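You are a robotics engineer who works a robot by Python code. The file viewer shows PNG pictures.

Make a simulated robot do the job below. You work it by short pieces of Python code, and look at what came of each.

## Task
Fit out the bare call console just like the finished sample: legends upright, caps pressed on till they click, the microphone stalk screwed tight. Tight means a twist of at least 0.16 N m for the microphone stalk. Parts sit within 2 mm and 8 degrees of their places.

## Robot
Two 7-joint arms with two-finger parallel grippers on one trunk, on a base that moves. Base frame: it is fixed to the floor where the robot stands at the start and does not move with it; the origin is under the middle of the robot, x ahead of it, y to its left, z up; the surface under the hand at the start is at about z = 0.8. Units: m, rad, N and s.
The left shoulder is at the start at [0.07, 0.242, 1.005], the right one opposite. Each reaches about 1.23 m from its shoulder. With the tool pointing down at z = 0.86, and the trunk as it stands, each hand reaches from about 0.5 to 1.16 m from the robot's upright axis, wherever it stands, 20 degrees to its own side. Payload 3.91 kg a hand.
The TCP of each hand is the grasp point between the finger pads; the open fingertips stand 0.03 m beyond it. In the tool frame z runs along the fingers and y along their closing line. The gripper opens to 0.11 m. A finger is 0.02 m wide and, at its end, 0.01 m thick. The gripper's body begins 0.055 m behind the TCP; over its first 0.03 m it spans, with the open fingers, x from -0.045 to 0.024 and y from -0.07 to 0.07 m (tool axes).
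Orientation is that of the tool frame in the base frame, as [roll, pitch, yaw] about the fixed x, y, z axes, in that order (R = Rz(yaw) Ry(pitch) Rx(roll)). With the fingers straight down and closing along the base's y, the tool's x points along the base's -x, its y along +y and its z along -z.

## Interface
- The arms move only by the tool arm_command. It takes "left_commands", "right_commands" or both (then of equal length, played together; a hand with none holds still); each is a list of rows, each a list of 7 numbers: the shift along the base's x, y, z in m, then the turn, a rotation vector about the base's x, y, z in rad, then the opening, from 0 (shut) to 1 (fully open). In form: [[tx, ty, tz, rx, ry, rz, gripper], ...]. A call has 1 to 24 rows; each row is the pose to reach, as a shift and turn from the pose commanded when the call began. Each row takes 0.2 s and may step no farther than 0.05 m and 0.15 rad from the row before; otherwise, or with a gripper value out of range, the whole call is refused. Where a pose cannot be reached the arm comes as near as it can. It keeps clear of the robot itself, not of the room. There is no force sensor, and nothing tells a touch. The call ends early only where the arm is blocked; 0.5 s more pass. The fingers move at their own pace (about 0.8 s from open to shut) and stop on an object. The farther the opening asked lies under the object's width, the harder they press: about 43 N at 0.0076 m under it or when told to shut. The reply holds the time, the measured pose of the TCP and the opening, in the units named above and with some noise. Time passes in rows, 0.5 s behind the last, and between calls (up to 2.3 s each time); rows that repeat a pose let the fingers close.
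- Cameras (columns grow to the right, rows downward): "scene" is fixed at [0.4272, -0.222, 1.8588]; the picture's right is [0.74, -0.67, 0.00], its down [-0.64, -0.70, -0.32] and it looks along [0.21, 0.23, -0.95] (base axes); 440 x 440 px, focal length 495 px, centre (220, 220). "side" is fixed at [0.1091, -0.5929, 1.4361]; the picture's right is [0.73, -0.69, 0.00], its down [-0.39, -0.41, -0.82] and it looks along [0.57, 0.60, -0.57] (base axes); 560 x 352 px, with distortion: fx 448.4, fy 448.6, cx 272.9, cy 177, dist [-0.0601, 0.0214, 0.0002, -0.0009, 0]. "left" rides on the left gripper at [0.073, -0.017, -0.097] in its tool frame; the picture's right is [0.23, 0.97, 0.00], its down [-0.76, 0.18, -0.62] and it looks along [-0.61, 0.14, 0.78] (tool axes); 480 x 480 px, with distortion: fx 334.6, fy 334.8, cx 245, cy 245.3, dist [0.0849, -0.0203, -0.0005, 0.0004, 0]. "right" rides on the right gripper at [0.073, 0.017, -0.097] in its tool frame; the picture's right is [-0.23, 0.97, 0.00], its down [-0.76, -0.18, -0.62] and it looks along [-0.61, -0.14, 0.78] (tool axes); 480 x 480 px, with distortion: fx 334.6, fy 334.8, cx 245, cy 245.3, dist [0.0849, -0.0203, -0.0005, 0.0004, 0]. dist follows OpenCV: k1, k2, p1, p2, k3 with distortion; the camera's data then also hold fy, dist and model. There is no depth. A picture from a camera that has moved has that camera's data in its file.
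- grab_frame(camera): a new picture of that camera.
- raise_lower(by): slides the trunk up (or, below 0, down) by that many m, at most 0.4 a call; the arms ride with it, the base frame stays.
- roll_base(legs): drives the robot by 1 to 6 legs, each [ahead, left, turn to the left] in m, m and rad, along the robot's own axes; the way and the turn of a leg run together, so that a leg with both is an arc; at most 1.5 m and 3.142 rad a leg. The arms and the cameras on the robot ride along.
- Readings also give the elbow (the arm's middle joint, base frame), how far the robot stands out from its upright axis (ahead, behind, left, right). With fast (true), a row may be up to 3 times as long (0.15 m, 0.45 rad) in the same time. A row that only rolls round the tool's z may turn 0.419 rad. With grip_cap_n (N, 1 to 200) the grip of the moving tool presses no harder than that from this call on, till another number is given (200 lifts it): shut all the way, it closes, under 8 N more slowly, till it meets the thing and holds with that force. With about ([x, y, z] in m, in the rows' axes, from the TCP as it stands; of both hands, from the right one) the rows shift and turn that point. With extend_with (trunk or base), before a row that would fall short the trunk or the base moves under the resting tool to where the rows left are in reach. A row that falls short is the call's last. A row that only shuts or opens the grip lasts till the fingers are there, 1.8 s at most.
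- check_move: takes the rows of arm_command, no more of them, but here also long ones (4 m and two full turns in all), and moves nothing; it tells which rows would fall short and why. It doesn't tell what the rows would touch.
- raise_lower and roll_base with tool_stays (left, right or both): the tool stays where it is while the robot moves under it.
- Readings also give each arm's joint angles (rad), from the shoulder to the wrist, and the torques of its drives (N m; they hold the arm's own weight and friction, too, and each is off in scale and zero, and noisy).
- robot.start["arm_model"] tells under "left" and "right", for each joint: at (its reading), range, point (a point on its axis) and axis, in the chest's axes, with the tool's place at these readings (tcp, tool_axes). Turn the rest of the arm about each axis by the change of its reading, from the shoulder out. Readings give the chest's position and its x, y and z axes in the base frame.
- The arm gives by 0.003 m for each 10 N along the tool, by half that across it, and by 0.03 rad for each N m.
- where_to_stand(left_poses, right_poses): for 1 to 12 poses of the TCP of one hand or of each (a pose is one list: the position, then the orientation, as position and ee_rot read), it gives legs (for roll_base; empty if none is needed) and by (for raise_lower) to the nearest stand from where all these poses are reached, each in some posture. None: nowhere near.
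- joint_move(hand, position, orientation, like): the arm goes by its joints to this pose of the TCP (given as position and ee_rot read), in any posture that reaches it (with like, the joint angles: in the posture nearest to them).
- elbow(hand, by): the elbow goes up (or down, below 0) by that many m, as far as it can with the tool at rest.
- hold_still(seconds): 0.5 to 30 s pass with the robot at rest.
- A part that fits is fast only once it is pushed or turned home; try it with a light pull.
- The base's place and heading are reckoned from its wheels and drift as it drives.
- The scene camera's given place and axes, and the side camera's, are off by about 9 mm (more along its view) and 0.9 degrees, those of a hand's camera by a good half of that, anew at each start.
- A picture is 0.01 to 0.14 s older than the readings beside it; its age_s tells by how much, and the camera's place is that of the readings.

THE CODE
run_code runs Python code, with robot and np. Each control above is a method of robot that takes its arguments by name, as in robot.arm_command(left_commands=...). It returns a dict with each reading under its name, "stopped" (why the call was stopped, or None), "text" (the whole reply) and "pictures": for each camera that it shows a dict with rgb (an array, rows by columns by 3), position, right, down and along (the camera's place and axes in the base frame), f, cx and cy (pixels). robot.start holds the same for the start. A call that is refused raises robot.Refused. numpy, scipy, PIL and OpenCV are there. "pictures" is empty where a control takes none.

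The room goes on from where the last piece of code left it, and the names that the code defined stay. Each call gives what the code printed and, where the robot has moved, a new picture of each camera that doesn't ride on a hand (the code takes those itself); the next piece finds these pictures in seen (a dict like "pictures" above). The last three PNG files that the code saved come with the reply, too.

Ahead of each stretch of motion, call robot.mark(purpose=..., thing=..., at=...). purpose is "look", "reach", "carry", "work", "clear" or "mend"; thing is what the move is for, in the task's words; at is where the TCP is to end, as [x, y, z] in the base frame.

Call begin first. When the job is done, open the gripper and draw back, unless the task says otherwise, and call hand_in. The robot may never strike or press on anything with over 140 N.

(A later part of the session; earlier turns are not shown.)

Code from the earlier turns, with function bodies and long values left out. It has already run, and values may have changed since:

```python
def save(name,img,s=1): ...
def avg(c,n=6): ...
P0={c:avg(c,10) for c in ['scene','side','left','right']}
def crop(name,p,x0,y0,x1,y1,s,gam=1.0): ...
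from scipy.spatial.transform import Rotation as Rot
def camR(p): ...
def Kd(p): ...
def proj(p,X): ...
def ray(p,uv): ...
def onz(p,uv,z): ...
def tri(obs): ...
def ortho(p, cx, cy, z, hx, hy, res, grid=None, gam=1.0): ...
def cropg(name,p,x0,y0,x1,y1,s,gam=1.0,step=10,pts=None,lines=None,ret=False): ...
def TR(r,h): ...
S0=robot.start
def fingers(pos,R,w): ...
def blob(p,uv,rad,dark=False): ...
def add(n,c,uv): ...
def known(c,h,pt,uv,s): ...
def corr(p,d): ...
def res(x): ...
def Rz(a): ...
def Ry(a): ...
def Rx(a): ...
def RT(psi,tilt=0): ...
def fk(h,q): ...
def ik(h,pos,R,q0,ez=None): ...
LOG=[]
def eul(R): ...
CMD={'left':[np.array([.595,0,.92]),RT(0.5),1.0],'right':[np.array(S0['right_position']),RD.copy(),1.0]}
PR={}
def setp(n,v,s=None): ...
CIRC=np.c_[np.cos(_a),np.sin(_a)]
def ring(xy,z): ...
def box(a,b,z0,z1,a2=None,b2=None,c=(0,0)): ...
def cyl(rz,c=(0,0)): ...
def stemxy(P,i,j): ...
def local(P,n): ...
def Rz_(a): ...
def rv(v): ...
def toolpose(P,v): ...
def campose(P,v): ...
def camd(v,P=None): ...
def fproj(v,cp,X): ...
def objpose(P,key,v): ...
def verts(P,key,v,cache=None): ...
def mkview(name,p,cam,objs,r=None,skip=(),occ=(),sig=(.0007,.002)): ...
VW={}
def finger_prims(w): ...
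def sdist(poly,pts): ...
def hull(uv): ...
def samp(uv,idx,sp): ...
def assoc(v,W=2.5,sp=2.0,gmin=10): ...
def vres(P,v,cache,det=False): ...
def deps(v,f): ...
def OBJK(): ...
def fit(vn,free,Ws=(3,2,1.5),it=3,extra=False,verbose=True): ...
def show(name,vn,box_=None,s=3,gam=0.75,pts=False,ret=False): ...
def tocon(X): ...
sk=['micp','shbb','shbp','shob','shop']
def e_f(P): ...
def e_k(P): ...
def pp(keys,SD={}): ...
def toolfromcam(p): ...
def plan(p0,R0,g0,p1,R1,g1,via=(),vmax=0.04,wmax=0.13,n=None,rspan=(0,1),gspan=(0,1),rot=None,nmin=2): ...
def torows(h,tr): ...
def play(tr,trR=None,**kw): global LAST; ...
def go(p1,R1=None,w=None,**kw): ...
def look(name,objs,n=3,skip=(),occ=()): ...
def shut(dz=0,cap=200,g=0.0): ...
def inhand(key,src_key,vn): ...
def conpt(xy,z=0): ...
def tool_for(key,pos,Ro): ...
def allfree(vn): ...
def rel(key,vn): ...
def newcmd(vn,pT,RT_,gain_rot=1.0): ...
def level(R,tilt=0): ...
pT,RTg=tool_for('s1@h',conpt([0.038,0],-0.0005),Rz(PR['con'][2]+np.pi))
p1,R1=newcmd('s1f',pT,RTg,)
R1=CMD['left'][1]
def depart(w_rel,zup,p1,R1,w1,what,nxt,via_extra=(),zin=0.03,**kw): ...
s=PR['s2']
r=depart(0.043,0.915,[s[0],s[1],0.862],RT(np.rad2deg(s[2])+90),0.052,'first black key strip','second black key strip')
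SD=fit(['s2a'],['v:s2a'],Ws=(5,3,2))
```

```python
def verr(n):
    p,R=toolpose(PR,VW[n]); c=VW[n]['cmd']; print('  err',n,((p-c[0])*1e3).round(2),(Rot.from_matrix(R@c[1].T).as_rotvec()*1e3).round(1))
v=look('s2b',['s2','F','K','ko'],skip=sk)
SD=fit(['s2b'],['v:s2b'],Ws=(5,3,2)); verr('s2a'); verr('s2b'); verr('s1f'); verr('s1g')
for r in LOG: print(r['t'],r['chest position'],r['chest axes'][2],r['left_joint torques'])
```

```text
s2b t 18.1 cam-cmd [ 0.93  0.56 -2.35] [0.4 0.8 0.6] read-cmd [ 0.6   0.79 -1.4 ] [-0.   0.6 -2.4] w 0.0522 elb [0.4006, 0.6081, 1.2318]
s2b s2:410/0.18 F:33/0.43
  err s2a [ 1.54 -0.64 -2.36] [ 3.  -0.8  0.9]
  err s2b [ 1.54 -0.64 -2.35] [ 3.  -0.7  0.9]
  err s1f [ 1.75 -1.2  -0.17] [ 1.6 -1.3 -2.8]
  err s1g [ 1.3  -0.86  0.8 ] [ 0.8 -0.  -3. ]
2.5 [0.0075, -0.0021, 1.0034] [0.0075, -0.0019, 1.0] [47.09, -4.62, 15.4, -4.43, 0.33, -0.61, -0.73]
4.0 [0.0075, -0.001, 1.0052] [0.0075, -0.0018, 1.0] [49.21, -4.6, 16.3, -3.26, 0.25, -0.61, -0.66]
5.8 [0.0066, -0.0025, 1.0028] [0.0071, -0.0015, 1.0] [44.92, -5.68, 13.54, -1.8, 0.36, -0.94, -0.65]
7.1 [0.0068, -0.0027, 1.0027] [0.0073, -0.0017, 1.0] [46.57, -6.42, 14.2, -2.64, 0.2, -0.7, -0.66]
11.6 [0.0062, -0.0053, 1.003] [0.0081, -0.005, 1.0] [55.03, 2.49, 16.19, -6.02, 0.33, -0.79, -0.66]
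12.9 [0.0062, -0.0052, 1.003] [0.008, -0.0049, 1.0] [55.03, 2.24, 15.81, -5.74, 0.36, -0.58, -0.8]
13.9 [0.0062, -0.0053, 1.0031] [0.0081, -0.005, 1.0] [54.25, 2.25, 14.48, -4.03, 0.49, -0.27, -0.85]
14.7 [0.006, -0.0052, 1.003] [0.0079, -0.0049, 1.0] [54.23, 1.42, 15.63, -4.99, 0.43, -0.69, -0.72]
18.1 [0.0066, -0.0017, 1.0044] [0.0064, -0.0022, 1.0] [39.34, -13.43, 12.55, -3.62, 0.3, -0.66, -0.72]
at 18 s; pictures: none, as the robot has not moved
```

```python
del VW['s2b']
s=PR['s2']; pT=np.array([s[0],s[1],PR['zt'][0]+0.0322]); RTg=RT(np.rad2deg(s[2])+90)
p1,R1=newcmd('s2a',pT,RTg,0.5); p1[2]=pT[2]+0.0012
robot.mark(purpose='reach',thing='second black key strip',at=p1.tolist())
r=go(p1,R1,0.046,n=5); print(r['left_joint torques'])
v=look('s2c',['s2','F'])
SD=fit(['s2c'],['v:s2c'],Ws=(5,3,2)); verr('s2c')
dz=PR['zt'][0]+0.0324-toolpose(PR,v)[0][2]; print('dz',dz)
if abs(dz)<0.003:
    r=shut(dz if abs(dz)>0.001 else 0,25); print(r['left_joint torques'])
    v=look('s2d',['s2@g','F']); setp('s2@g',PR['s2'],[.005,.005,.05])
    SD=fit(['s2d'],['v:s2d','s2@g'],Ws=(4,2)); verr('s2d'); inhand('s2@h','s2@g','s2d'); show('a.png','s2d')
```

```text
[39.97, -12.12, 12.75, -2.89, 0.32, -0.71, -0.74]
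s2c t 19.6 cam-cmd [-0.77 -0.75 -0.3 ] [3.4 2.5 1.6] read-cmd [ 0.04 -1.15  0.3 ] [ 4.3  2.4 -0.9] w 0.0461 elb [0.415, 0.6026, 1.2176]
s2c s2:423/0.32
  err s2c [ 0.42 -1.27 -1.08] [12.3  1.6 -0.3]
dz 8.257086279594983e-05
[40.59, -11.26, 12.76, -2.07, 0.2, -0.7, -0.66]
s2d t 20.6 cam-cmd [ 0.22 -0.03  0.1 ] [ 0.2 -0.9  0.6] read-cmd [ 0.24 -1.25  0.2 ] [ 1.6 -2.  -0.9] w 0.0349 elb [0.4161, 0.6032, 1.2169]
s2d s2@g:371/0.37
  err s2d [ 0.23 -0.04 -1.53] [10.5 -1.6  0.6]
s2@h [ 0.3  -0.51 31.87] [[-0.002, -1.0, -0.009], [-1.0, 0.002, -0.002], [0.002, 0.009, -1.0]]
at 21 s; pictures: scene, side, a.png
```

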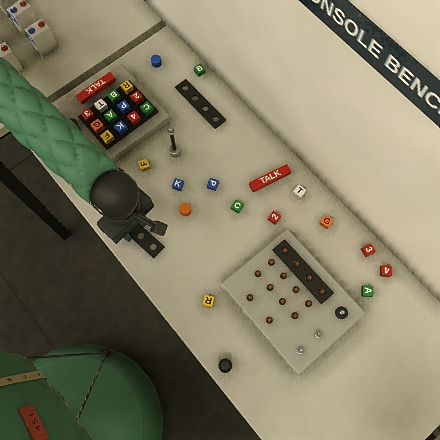

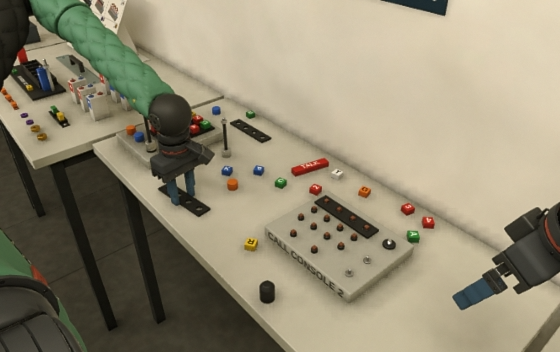

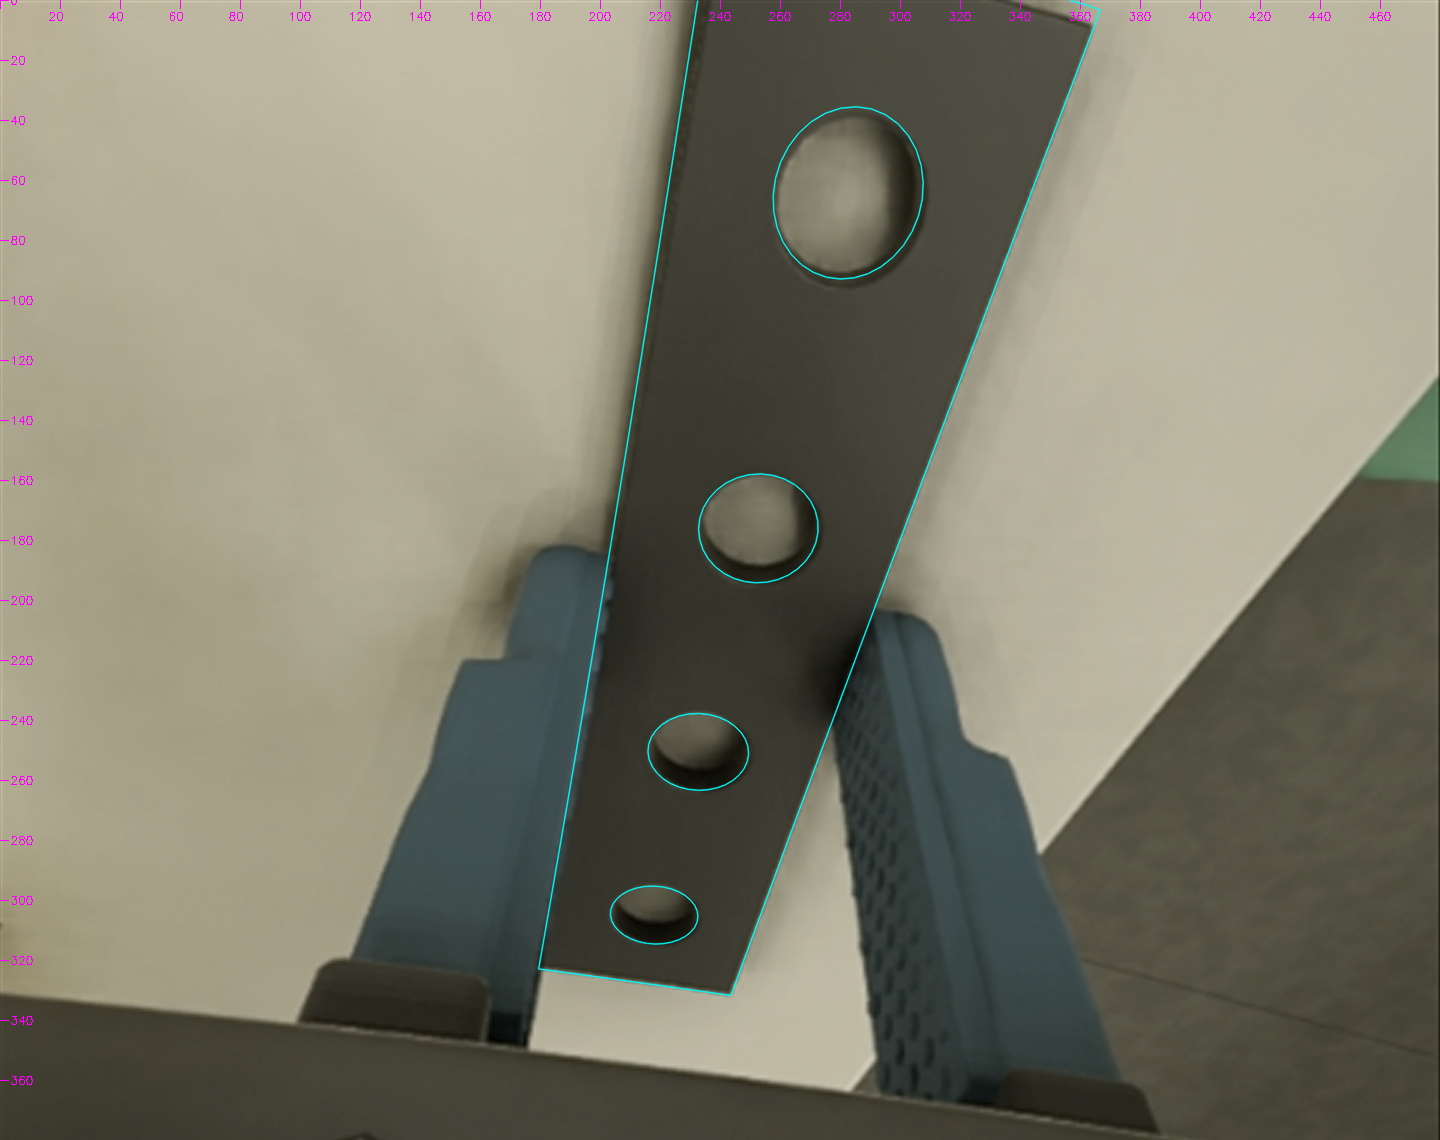

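```python
src=open('fitlib.py').read()
src=src.replace("        for m in v.get('mask',[]):","""        if A['key'] in v.get('nosh',()):
            nx=((fproj(v,cp,X+[1e-4,0,0])-q)*n).sum(1); ny=((fproj(v,cp,X+[0,1e-4,0])-q)*n).sum(1); c_=nx/np.hypot(nx,ny)*(-1 if A['kind']=='h' else 1); ok&=c_<0.35
        for m in v.get('mask',[]):""")
open('fitlib.py','w').write(src); exec(src)
for n,k in[('s2a','s2'),('s2c','s2'),('s2d','s2@g'),('s1g','s1@h')]: VW[n]['nosh']={k}
SD=fit(['s2a','s2c','s2d'],['v:s2a','v:s2c','v:s2d','s2@g'],Ws=(4,3,2)); verr('s2a'); verr('s2c'); verr('s2d'); inhand('s2@h','s2@g','s2d')
PR['s1@h'][:]=[.00153,.00004,.03207,0,0,0]; fit(['s1g'],['v:s1g','s1@h'],Ws=(2,1.5)); rel('s1@h','s1g')
def carry(key,pos,Ro,zup,thing,via_extra=(),Rcmd=None,zin=0.02,**kw):
    pT,RTg=tool_for(key,pos,Ro); p0=CMD['left'][0]
    if Rcmd is not None: RTg=Rcmd
    robot.mark(purpose='carry',thing=thing,at=pT.tolist())
    kw.setdefault('rspan',(0.15,0.88))
    return go(pT,RTg,via=[[p0[0],p0[1],zup]]+list(via_extra)+[pT+[0,0,max(zin,zup-pT[2])]],**kw)
cy=PR['con'][2]
setp('s1@c',[.038,0,0,0,0,0],[.0005,.0005,.0002,.002,.002,.01])
r=carry('s2@h',conpt([-0.038,0],0.021),Rz(cy),0.905,'second black key strip',Rcmd=RT(np.rad2deg(cy)+90))
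v=look('s2e',['s2@h','con','R','2','C'],skip=sk+['co00','co01','co02','co03'],occ=['s1@c'])
SD=fit(['s2e'],['v:s2e','s2@h'],Ws=(6,4,2)); pp(['s2@h'],SD); verr('s2e'); rel('s2@h','s2e'); show('a.png','s2e')
```

```text
s2a s2:273/0.09 F:33/0.34 ko:4/1.04
s2c s2:295/0.10
s2d s2@g:279/0.10
  err s2a [ 1.69 -0.61 -1.83] [-0.9 -0.9  1.9]
  err s2c [ 0.95 -1.78  0.39] [2.5 2.  2.7]
  err s2d [ 0.24 -0.05  0.25] [-0.8 -1.1  0.6]
s2@h [-7.900e-01  3.000e-02  3.365e+01] [[0.002, -1.0, 0.002], [-1.0, -0.002, -0.001], [0.001, -0.002, -1.0]]
s1g s1@h:170/0.09 con:344/0.16 G:27/0.15 R:12/0.09
rel s1@h s1g [37.66  0.4   0.56] [-8.0000e-02  2.1000e-01  1.7988e+02]
s2e t 23.6 cam-cmd [1.39 1.56 0.79] [1.3 3.6 5.8] read-cmd [ 1.52 -0.07  0.25] [2.3 4.5 3. ] w 0.0349 elb [0.5536, 0.2982, 1.248]
s2e s2@h:346/0.14 con:173/0.20 R:29/0.23 2:58/0.35
s2@h [-1.02  0.05 33.66  0.33  2.47 -0.92] +- [0.05 0.03 0.1  5.08 1.25 0.48]
  err s2e [2.01 0.05 0.18] [1.  3.8 4. ]
rel s2@h s2e [-36.15   0.51  21.17] [0.04 0.23 0.16]
at 24 s; pictures: scene, side, a.png
```

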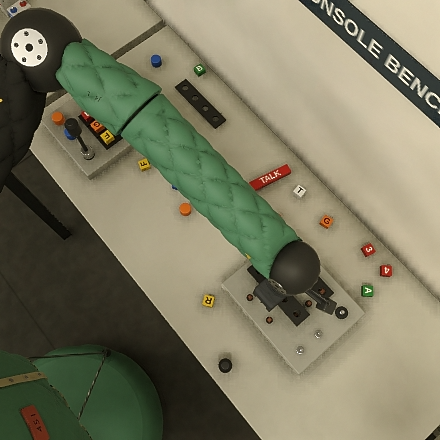

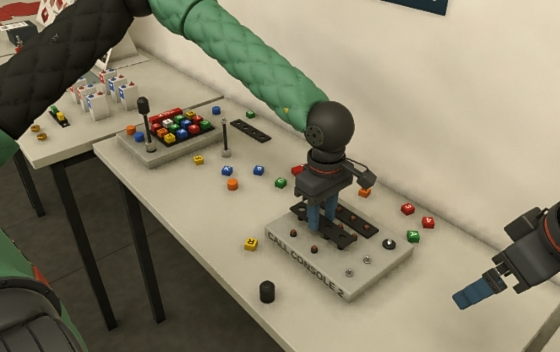

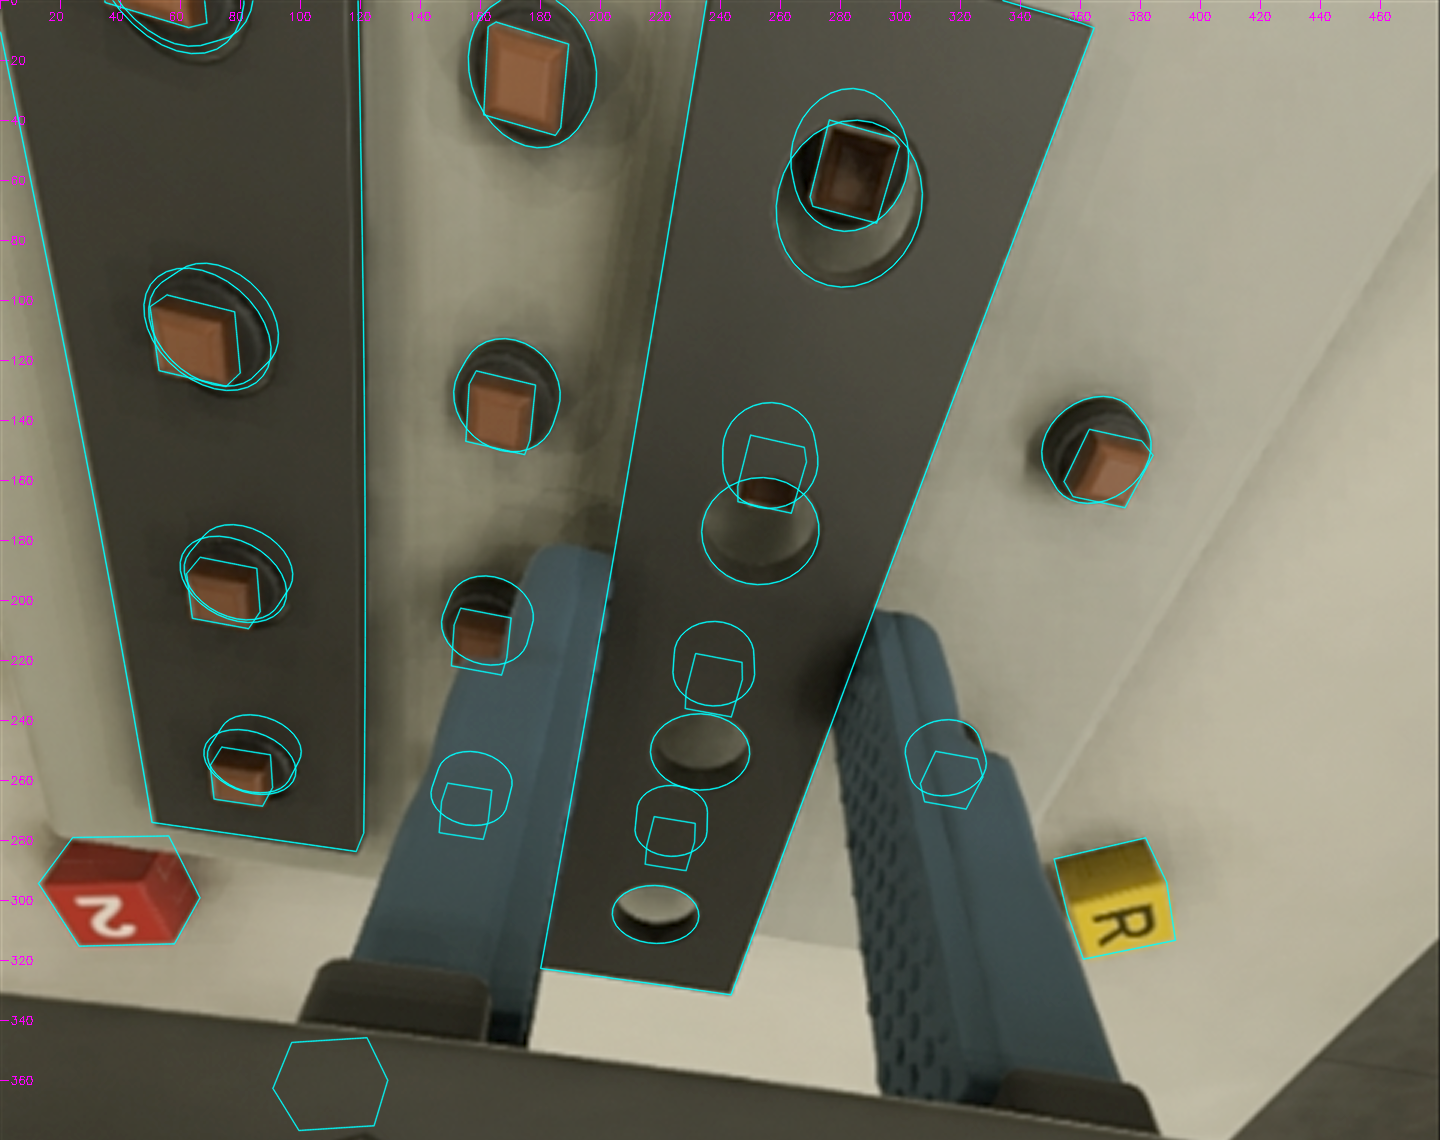

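```python
def lower(key,vn,pos,Ro,thing,n=4,hv=0.008,purpose='carry',rotgain=1.0,keepR=False,**kw):
    pT,RTg=tool_for(key,pos,Ro); p1,R1=newcmd(vn,pT,RTg)
    R0=CMD['left'][1]
    if keepR:
        R1=R0; po,_=objpose(PR,key,VW[vn]); p1=VW[vn]['cmd'][0]+pos-po
    print('  step',((p1-CMD['left'][0])*1e3).round(2),(Rot.from_matrix(R1@R0.T).as_rotvec()*1e3).round(1))
    robot.mark(purpose=purpose,thing=thing,at=p1.tolist())
    r=go(p1,R1,via=[p1+[0,0,hv]] if hv else [],n=n,rspan=(0,0.6),**kw); print('  tq',r['left_joint torques']); return r
sk0=sk+['co00','co01','co02','co03']
lower('s2@h','s2e',conpt([-0.038,0],0.009),Rz(cy),'second black key strip',n=3,hv=0.006)
v=look('s2f',['s2@h','con','R','2'],skip=sk0,occ=['s1@c']); v['nosh']={'s2@h'}
SD=fit(['s2f'],['v:s2f'],Ws=(5,3,2)); verr('s2f'); e,a=rel('s2@h','s2f')
if np.hypot(e[0]+0.038,e[1])<0.002:
    lower('s2@h','s2f',conpt([-0.038,0],-0.0003),Rz(cy),'second black key strip',n=4,hv=0.007,keepR=True)
    v=look('s2g',['s2@h','con','R','2'],skip=sk0,occ=['s1@c']); v['nosh']={'s2@h'}
    SD=fit(['s2g'],['v:s2g','s2@h'],Ws=(5,3,2)); verr('s2g'); pp(['s2@h']); rel('s2@h','s2g'); show('a.png','s2g')
```

```text
step [ -2.01  -0.37 -12.17] [-0.9 -4.  -2.8]
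  tq [51.21, 3.13, 14.95, -5.49, 0.24, -0.63, -0.71]
s2f t 24.7 cam-cmd [ 0.33 -0.41 -0.59] [-1.5  1.5 -1.5] read-cmd [ 0.73  0.3  -1.08] [-1.3  0.5 -5.3] w 0.0349 elb [0.5529, 0.2955, 1.2435]
s2f s2@h:255/0.14 con:209/0.19 R:28/0.32 2:32/0.34
  err s2f [ 1.27 -0.71 -0.57] [-1.6  1.6 -2. ]
rel s2@h s2f [-38.61  -0.89   8.25] [-0.14 -0.14 -0.34]
  step [ 0.66  0.86 -8.55] [0. 0. 0.]
  tq [52.27, 1.73, 15.93, -5.88, 0.35, -0.76, -0.65]
s2g t 25.8 cam-cmd [-1.03 -1.04 -0.95] [-0.3  1.9 -2.1] read-cmd [-0.23 -0.66 -0.03] [-1.3  0.5 -5.3] w 0.0349 elb [0.5558, 0.2968, 1.2376]
s2g s2@h:179/0.08 con:312/0.28 R:29/0.35 2:12/0.50
  err s2g [ 1.45 -1.13  0.16] [-2.1  2.8 -1.7]
s2@h [ -0.77   0.24  34.29  -0.38 -10.19   3.13] +- 
rel s2@h s2g [-38.03  -0.69  -0.2 ] [ 0.55 -0.03 -0.56]
at 26 s; pictures: scene, side, a.png
```

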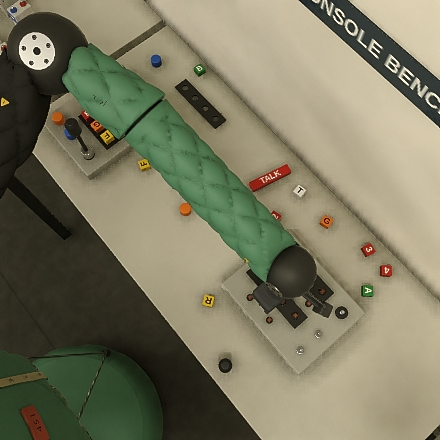

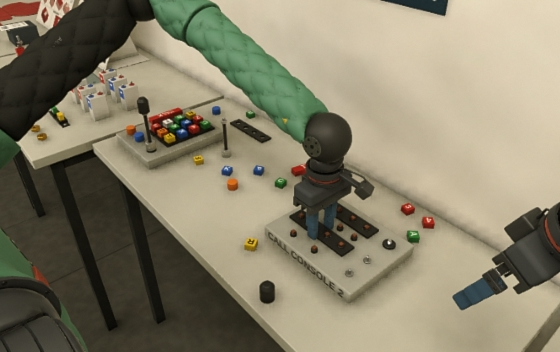

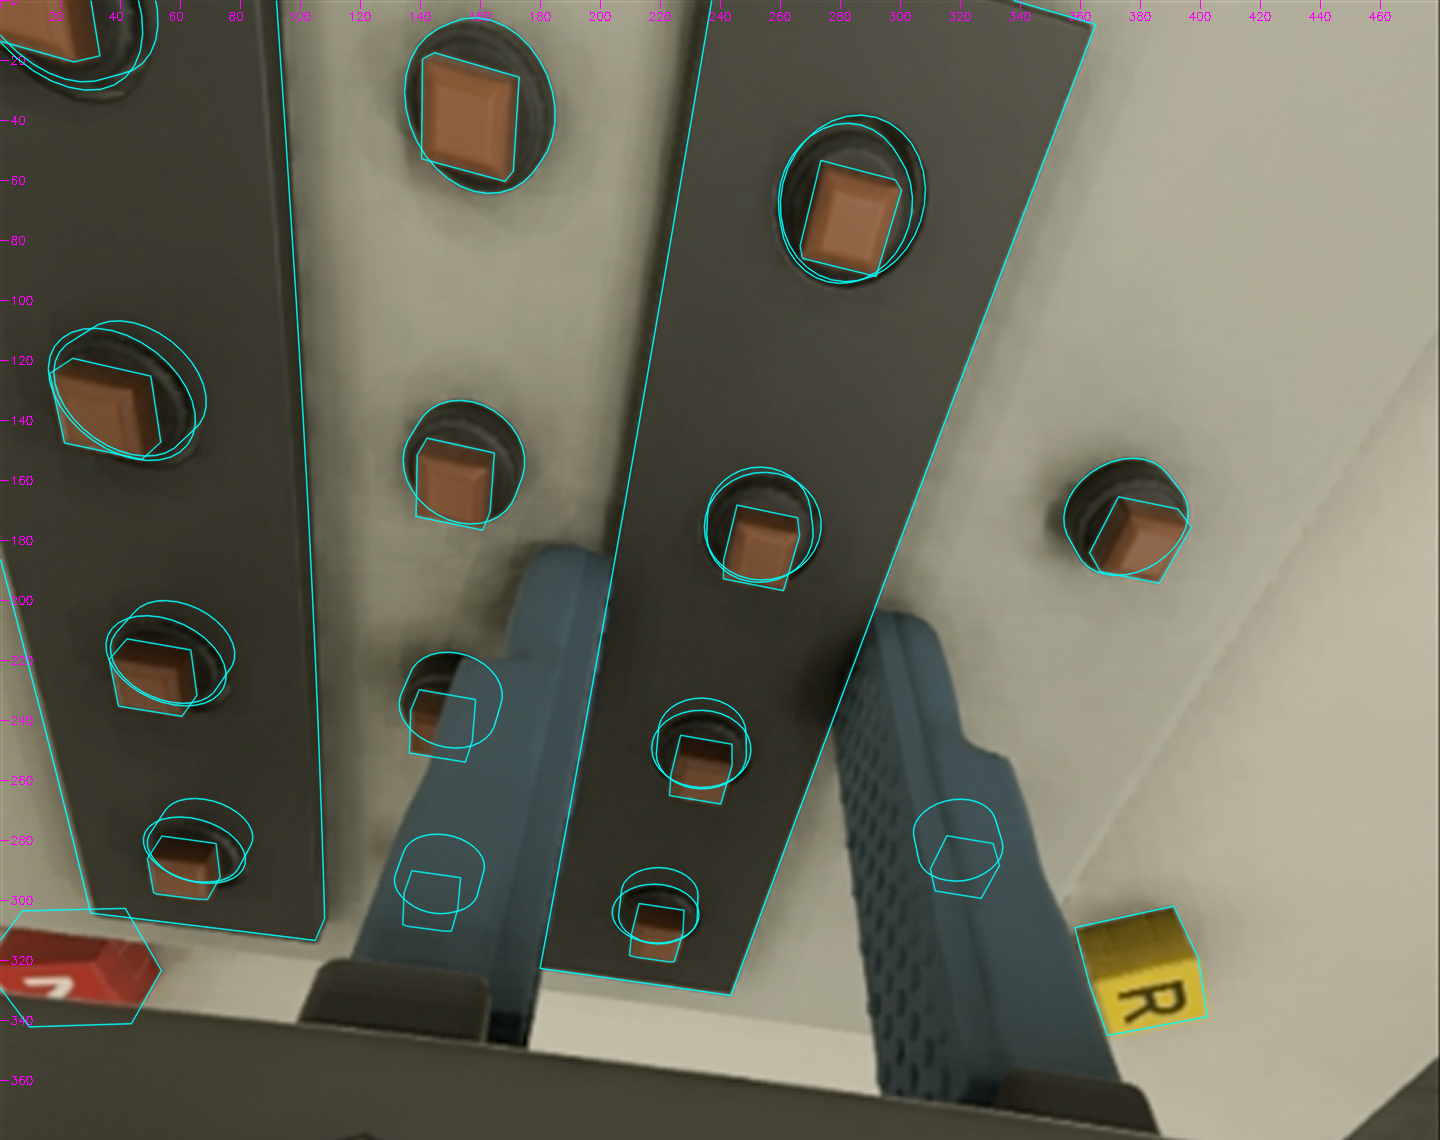

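```python
def boxlines(x0,x1,y0,y1,z0,z1):
    c=np.array([[x,y,z] for z in(z0,z1) for x,y in[(x0,y0),(x1,y0),(x1,y1),(x0,y1)]])
    return [c[[0,1,2,3,0]],c[[4,5,6,7,4]]]+[c[[i,i+4]] for i in range(4)]
def body_lines(p,R):
    L=boxlines(-.045,.024,-.07,.07,-.055,-.085)+boxlines(-.045,.03,-.06,.06,-.085,-.125)
    return [p+l@R.T for l in L]
def sph(cam,c,r):
    u=proj(cam,c); d=(c-cam['position'])@cam['along']; return u+np.vstack([CIRC,CIRC[:1]])*r*cam['f']/d
p,R=toolpose(PR,VW['s2g'])
sdv=camd(VW['sd0']); scv=camd(VW['sc0'])
im=avg('side',4)['rgb']
cropg('a.png',im,260,90,420,260,8,0.6,10,lines=[proj(sdv,l) for l in body_lines(p,R)]+[sph(sdv,p+R@[0,0,-.19],.048)])
p,R=toolpose(PR,VW['l0'])
cropg('b.png',P0['scene'],150,0,270,140,9,0.6,10,lines=[proj(scv,l) for l in body_lines(p,R)]+[sph(scv,p+R@[0,0,-.19],.048)])
p,R=TR(S0,'right')
cropg('c.png',P0['side'],300,0,460,240,6,0.6,10,lines=[proj(sdv,l) for l in body_lines(p,R)]+[sph(sdv,p+R@[0,0,-.19],.048)])
```

```text
at 26 s; pictures: a.png, b.png, c.png
```

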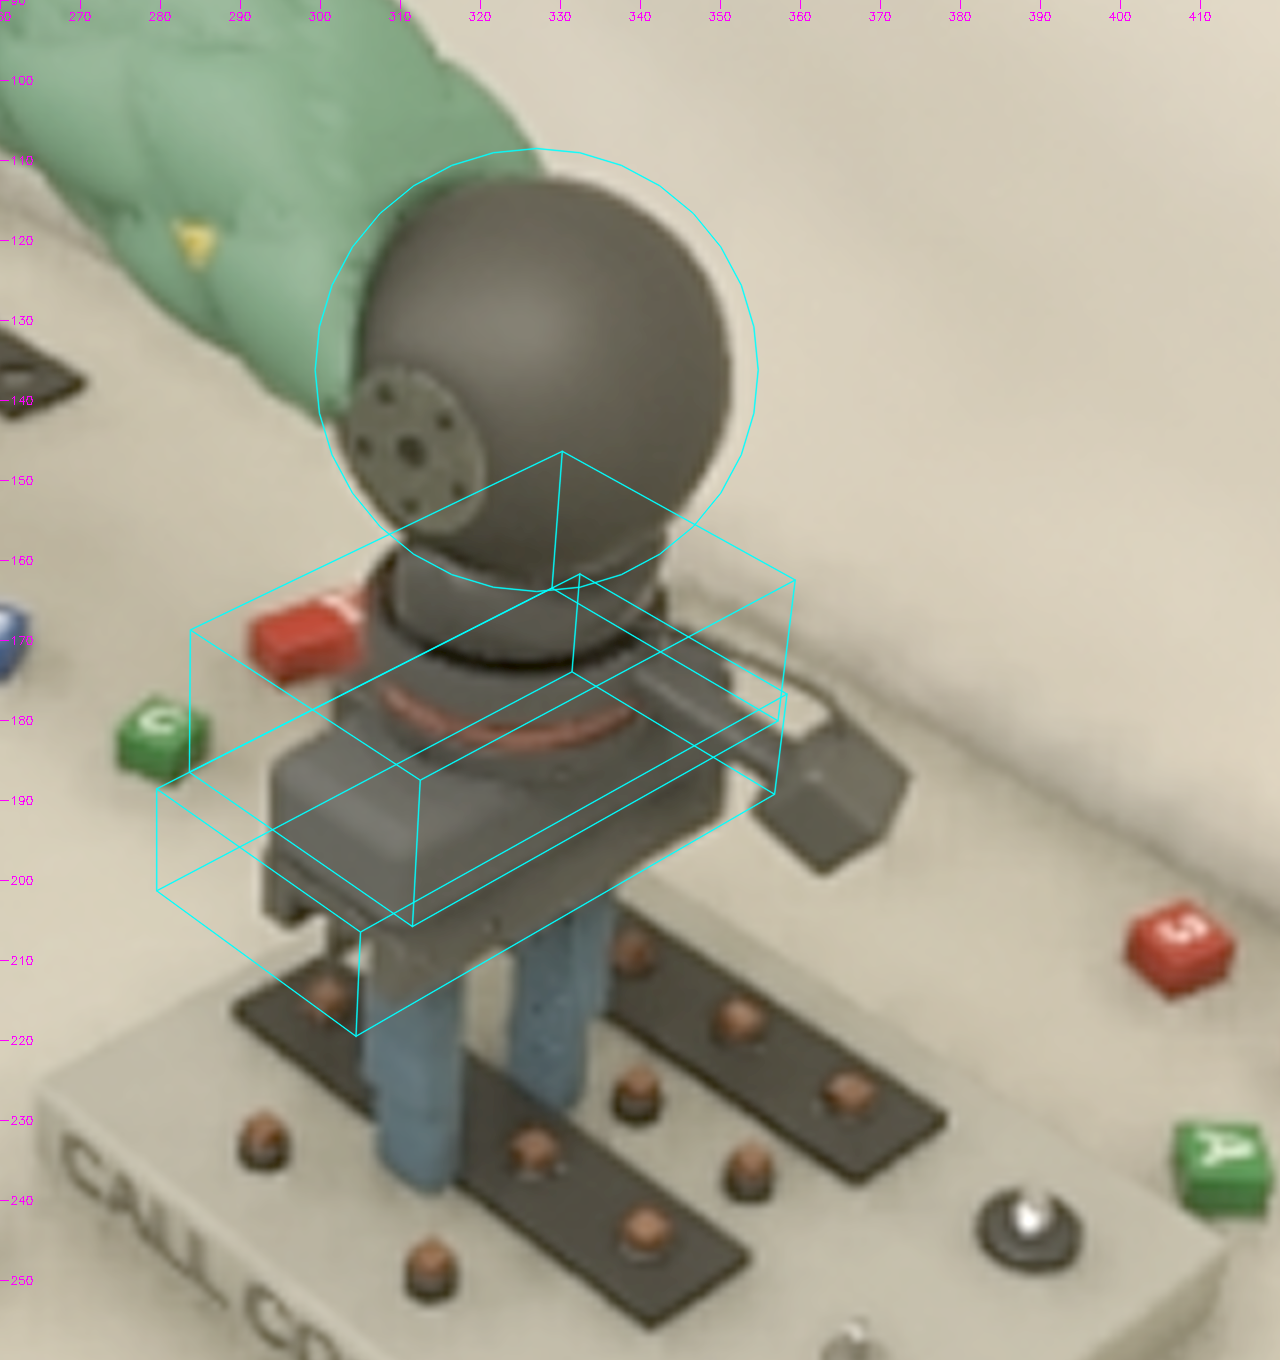

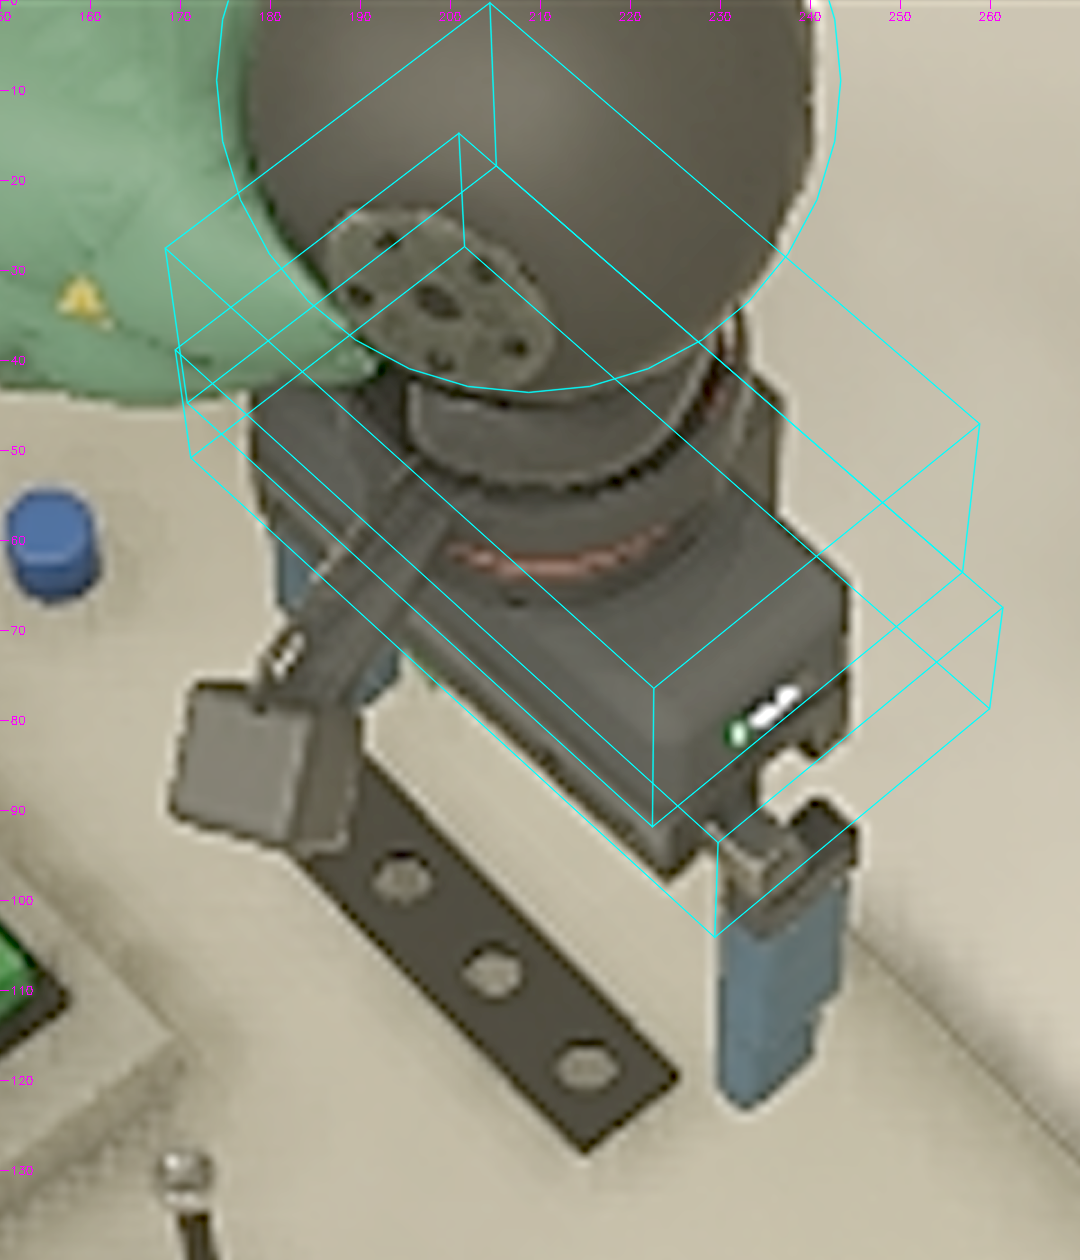

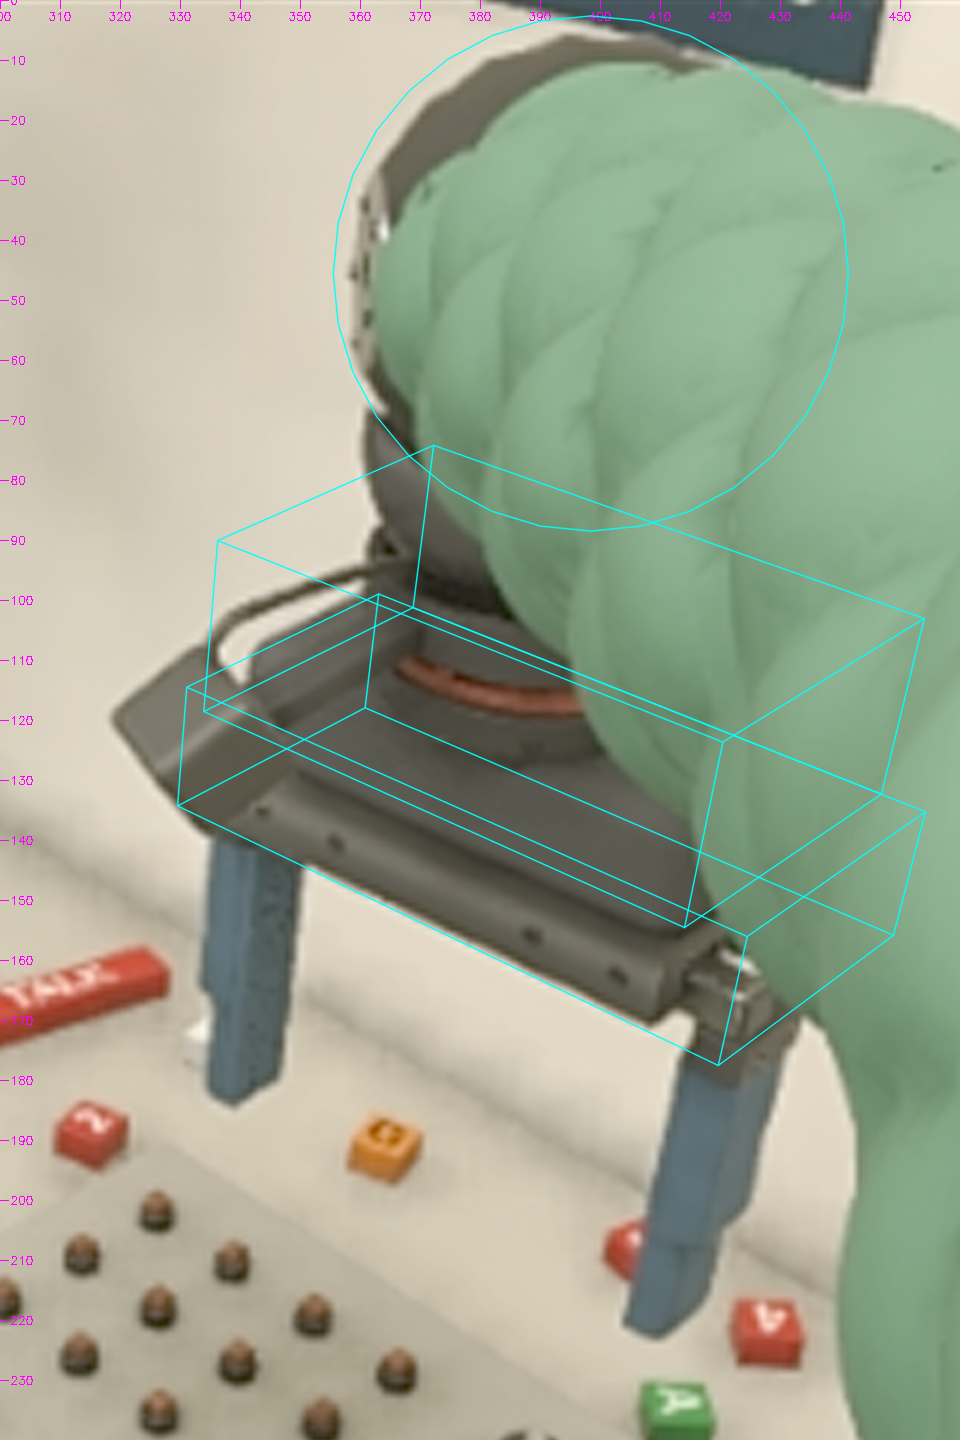

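```python
BP=np.vstack([np.array([[x,y,z] for x in(-.045,.024) for y in(-.06,.06) for z in(-.055,-.125)]),np.array([[x,y,z] for x in(.06,.105) for y in(-.035,0) for z in(-.085,-.125)])])
def wallclr(p,R,w=0.04):
    F=np.array([[x,y,.032] for x in(-.01,.01) for y in(-w/2-.01,w/2+.01)]); X=p+np.vstack([BP,F])@R.T; c=p+R@[0,0,-.19]
    return min((0.907+0.053*X[:,1]-X[:,0]).min(),0.907+0.053*c[1]-c[0]-0.046)
s=PR['s3']; R1=RT(np.rad2deg(s[2])+90); print(wallclr(np.array([s[0],s[1],.83]),R1))
setp('s2@c',[-.038,0,0,0,0,0],[.0005,.0005,.0002,.002,.002,.01])
r=depart(0.042,0.915,[s[0]-.001,s[1],0.862],R1,0.05,'second black key strip','third black key strip',via_extra=[[0.825,0.11,0.915]])
v=look('s3a',['s3','B','kb']); v['nosh']={'s3'}
SD=fit(['s3a'],['v:s3a','s3'],Ws=(6,3,2)); pp(['s3']); verr('s3a'); show('a.png','s3a')
```

```text
0.0204328172390702
s3a t 30.3 cam-cmd [-0.33  2.67 -2.31] [0.5 3.8 2.5] read-cmd [-0.26  1.59 -2.8 ] [ 1.  -0.5  0.2] w 0.0499 elb [0.4509, 0.599, 1.1643]
s3a s3:277/0.09 kb:15/0.19
s3 [840.97 285.51 -43.87] +- 
  err s3a [ 0.39  2.09 -1.79] [-0.3  3.5  1.5]
at 30 s; pictures: scene, side, a.png
```

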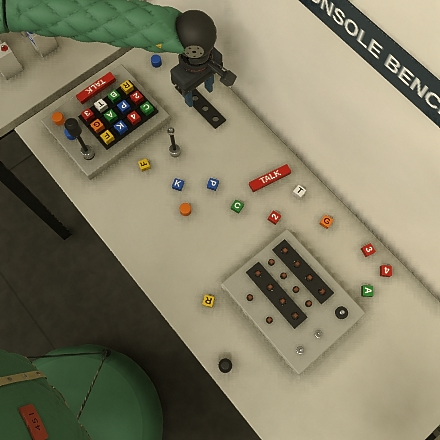

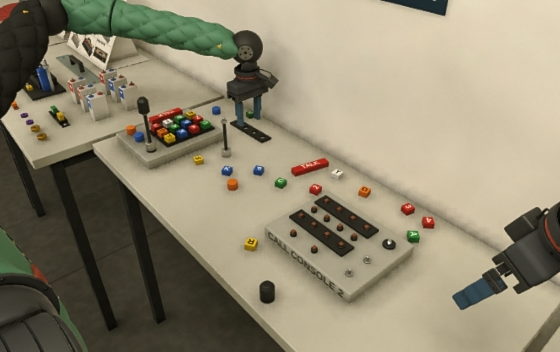

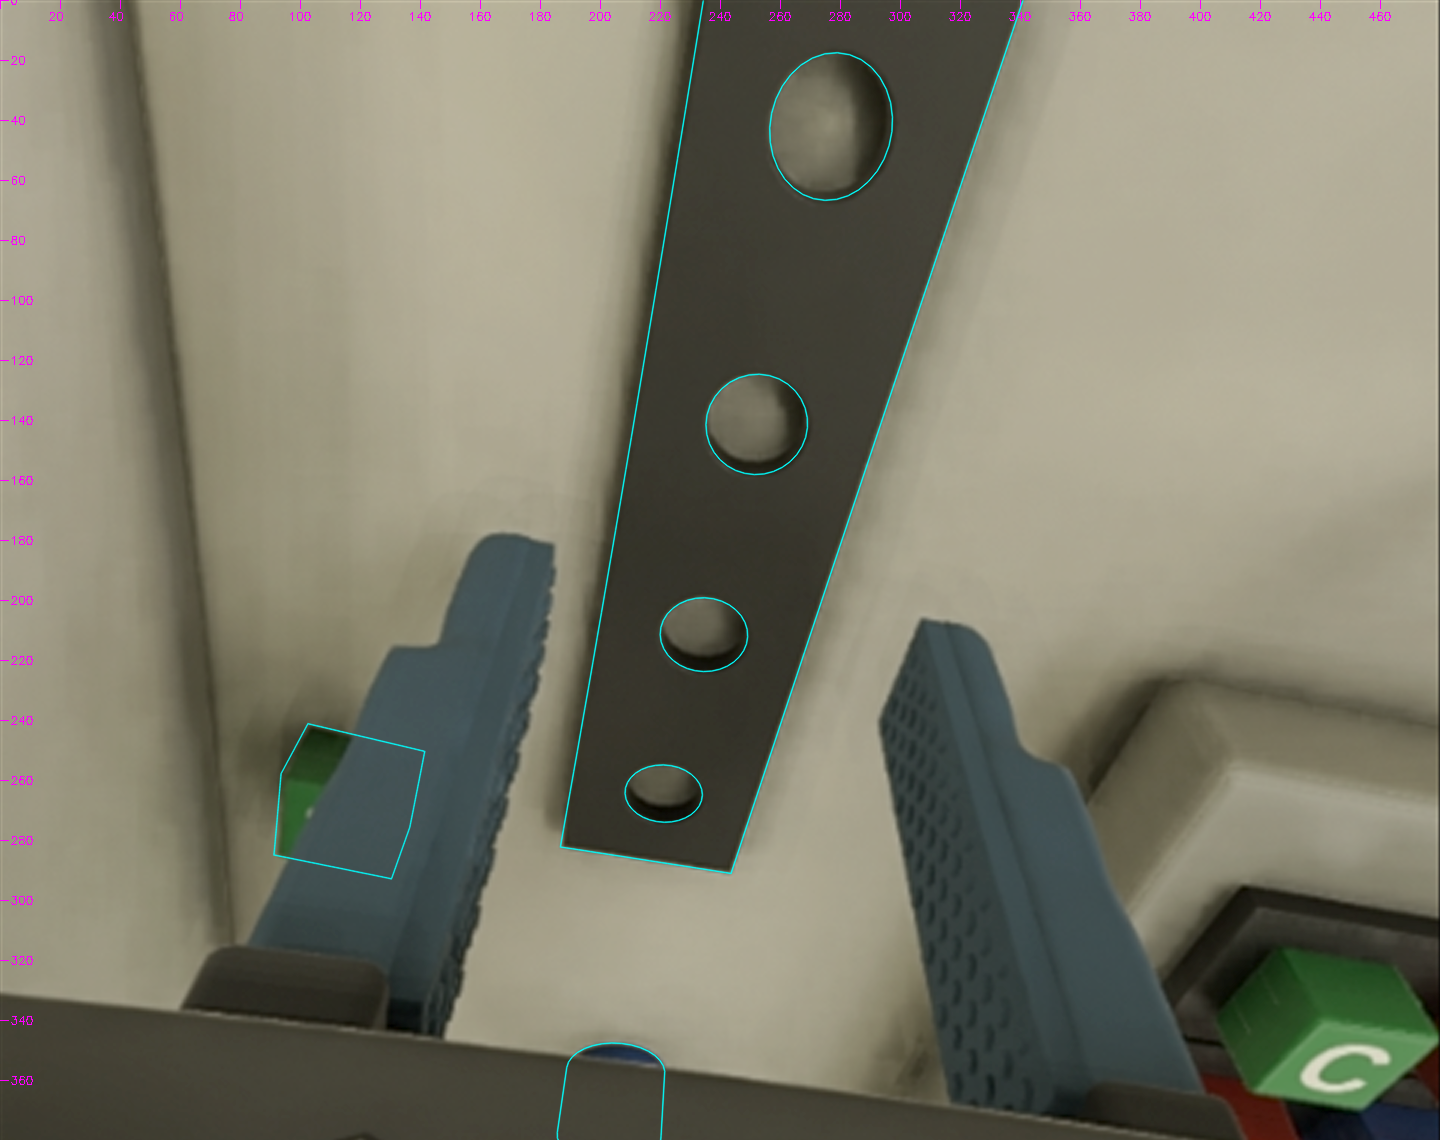

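```python
s=PR['s3']; pT=np.array([s[0],s[1],PR['zt'][0]+0.0335]); RTg=RT(np.rad2deg(s[2])+90)
p1=pT-[0.001,0.0003,0]
robot.mark(purpose='reach',thing='third black key strip',at=p1.tolist())
r=go(p1,RTg,0.046,n=5); print(r['left_joint torques'])
v=look('s3c',['s3']); v['nosh']={'s3'}
SD=fit(['s3c'],['v:s3c'],Ws=(5,3,2)); verr('s3c')
dz=PR['zt'][0]+0.0335-toolpose(PR,v)[0][2]; print('dz',dz)
assert abs(dz)<0.003
r=shut(dz if abs(dz)>0.001 else 0,25); print(r['left_joint torques'])
v=look('s3d',['s3@g']); setp('s3@g',PR['s3'],[.005,.005,.05]); v['nosh']={'s3@g'}
SD=fit(['s3d'],['v:s3d','s3@g'],Ws=(4,2)); verr('s3d'); inhand('s3@h','s3@g','s3d')
assert 0.033<r['left_grip_width']<0.037
BIAS=np.array([1.4,-0.8,-0.2])*1e-3
r=carry('s3@h',conpt([0,0],0.021)-BIAS,Rz(cy),0.91,'third black key strip',Rcmd=RT(np.rad2deg(cy)+90),via_extra=[[0.825,0.08,0.91]])
sk0=sk+['co%d%d'%(i,j) for i in(0,2) for j in range(4)]
v=look('s3e',['s3@h','con','R','s1@c','s2@c'],skip=sk0); v['nosh']={'s1@c','s2@c'}
SD=fit(['s3e'],['v:s3e','s3@h','s1@c','s2@c'],Ws=(6,4,2)); pp(['s3@h','s1@c','s2@c'],SD); verr('s3e'); rel('s3@h','s3e'); show('a.png','s3e')
```

```text
[53.24, -10.27, 17.66, -4.18, 0.3, -0.65, -0.76]
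s3c t 32.1 cam-cmd [-1.06  0.84 -0.36] [0.1 2.2 2.6] read-cmd [ 0.43 -0.51 -1.2 ] [-3.1 -1.5 -1.3] w 0.046 elb [0.4578, 0.5938, 1.1493]
s3c s3:296/0.10
  err s3c [ 0.15  0.49 -0.62] [-2.   1.9  1.5]
dz 0.0006197166460475412
[52.3, -9.85, 17.65, -3.6, 0.38, -0.49, -0.76]
s3d t 32.9 cam-cmd [-0.6   1.33  0.75] [2.8 2.8 1.1] read-cmd [-1.07 -0.71 -0.1 ] [ 1.1  1.5 -0.3] w 0.0349 elb [0.4576, 0.5915, 1.155]
s3d s3@g:283/0.12
  err s3d [-0.58  1.32  0.06] [-0.1  2.9  1.1]
s3@h [-2.000e-02  1.000e-02  3.356e+01] [[0.003, -1.0, 0.0], [-1.0, -0.003, 0.003], [-0.003, -0.0, -1.0]]
s3e t 36.7 cam-cmd [-0.85  1.27 -0.66] [-3.7  5.8  2.6] read-cmd [-0.14  1.39  0.44] [ 1.2  3.5 -1. ] w 0.0349 elb [0.5563, 0.2987, 1.2382]
s3e s3@h:194/0.18 con:101/0.18 R:56/0.37 s1@c:79/0.19 s2@c:158/0.10
s3@h [-0.12  0.08 33.68  0.67 -0.85  0.19] +- [0.07 0.05 0.18 4.96 2.14 0.66]
s1@c [37.88  0.   -0.    0.   -0.   -0.84] +- [0.13 0.5  0.2  2.   2.   2.08]
s2@c [-3.828e+01 -4.200e-01  1.800e-01  6.000e-01  2.000e-02 -6.840e+00] +- [0.1  0.07 0.15 1.71 1.99 1.35]
  err s3e [ 0.44  0.32 -0.06] [-4.   5.9  2.2]
rel s3@h s3e [-1.19  1.02 21.03] [-0.19  0.12 -0.08]
at 37 s; pictures: scene, side, a.png
```

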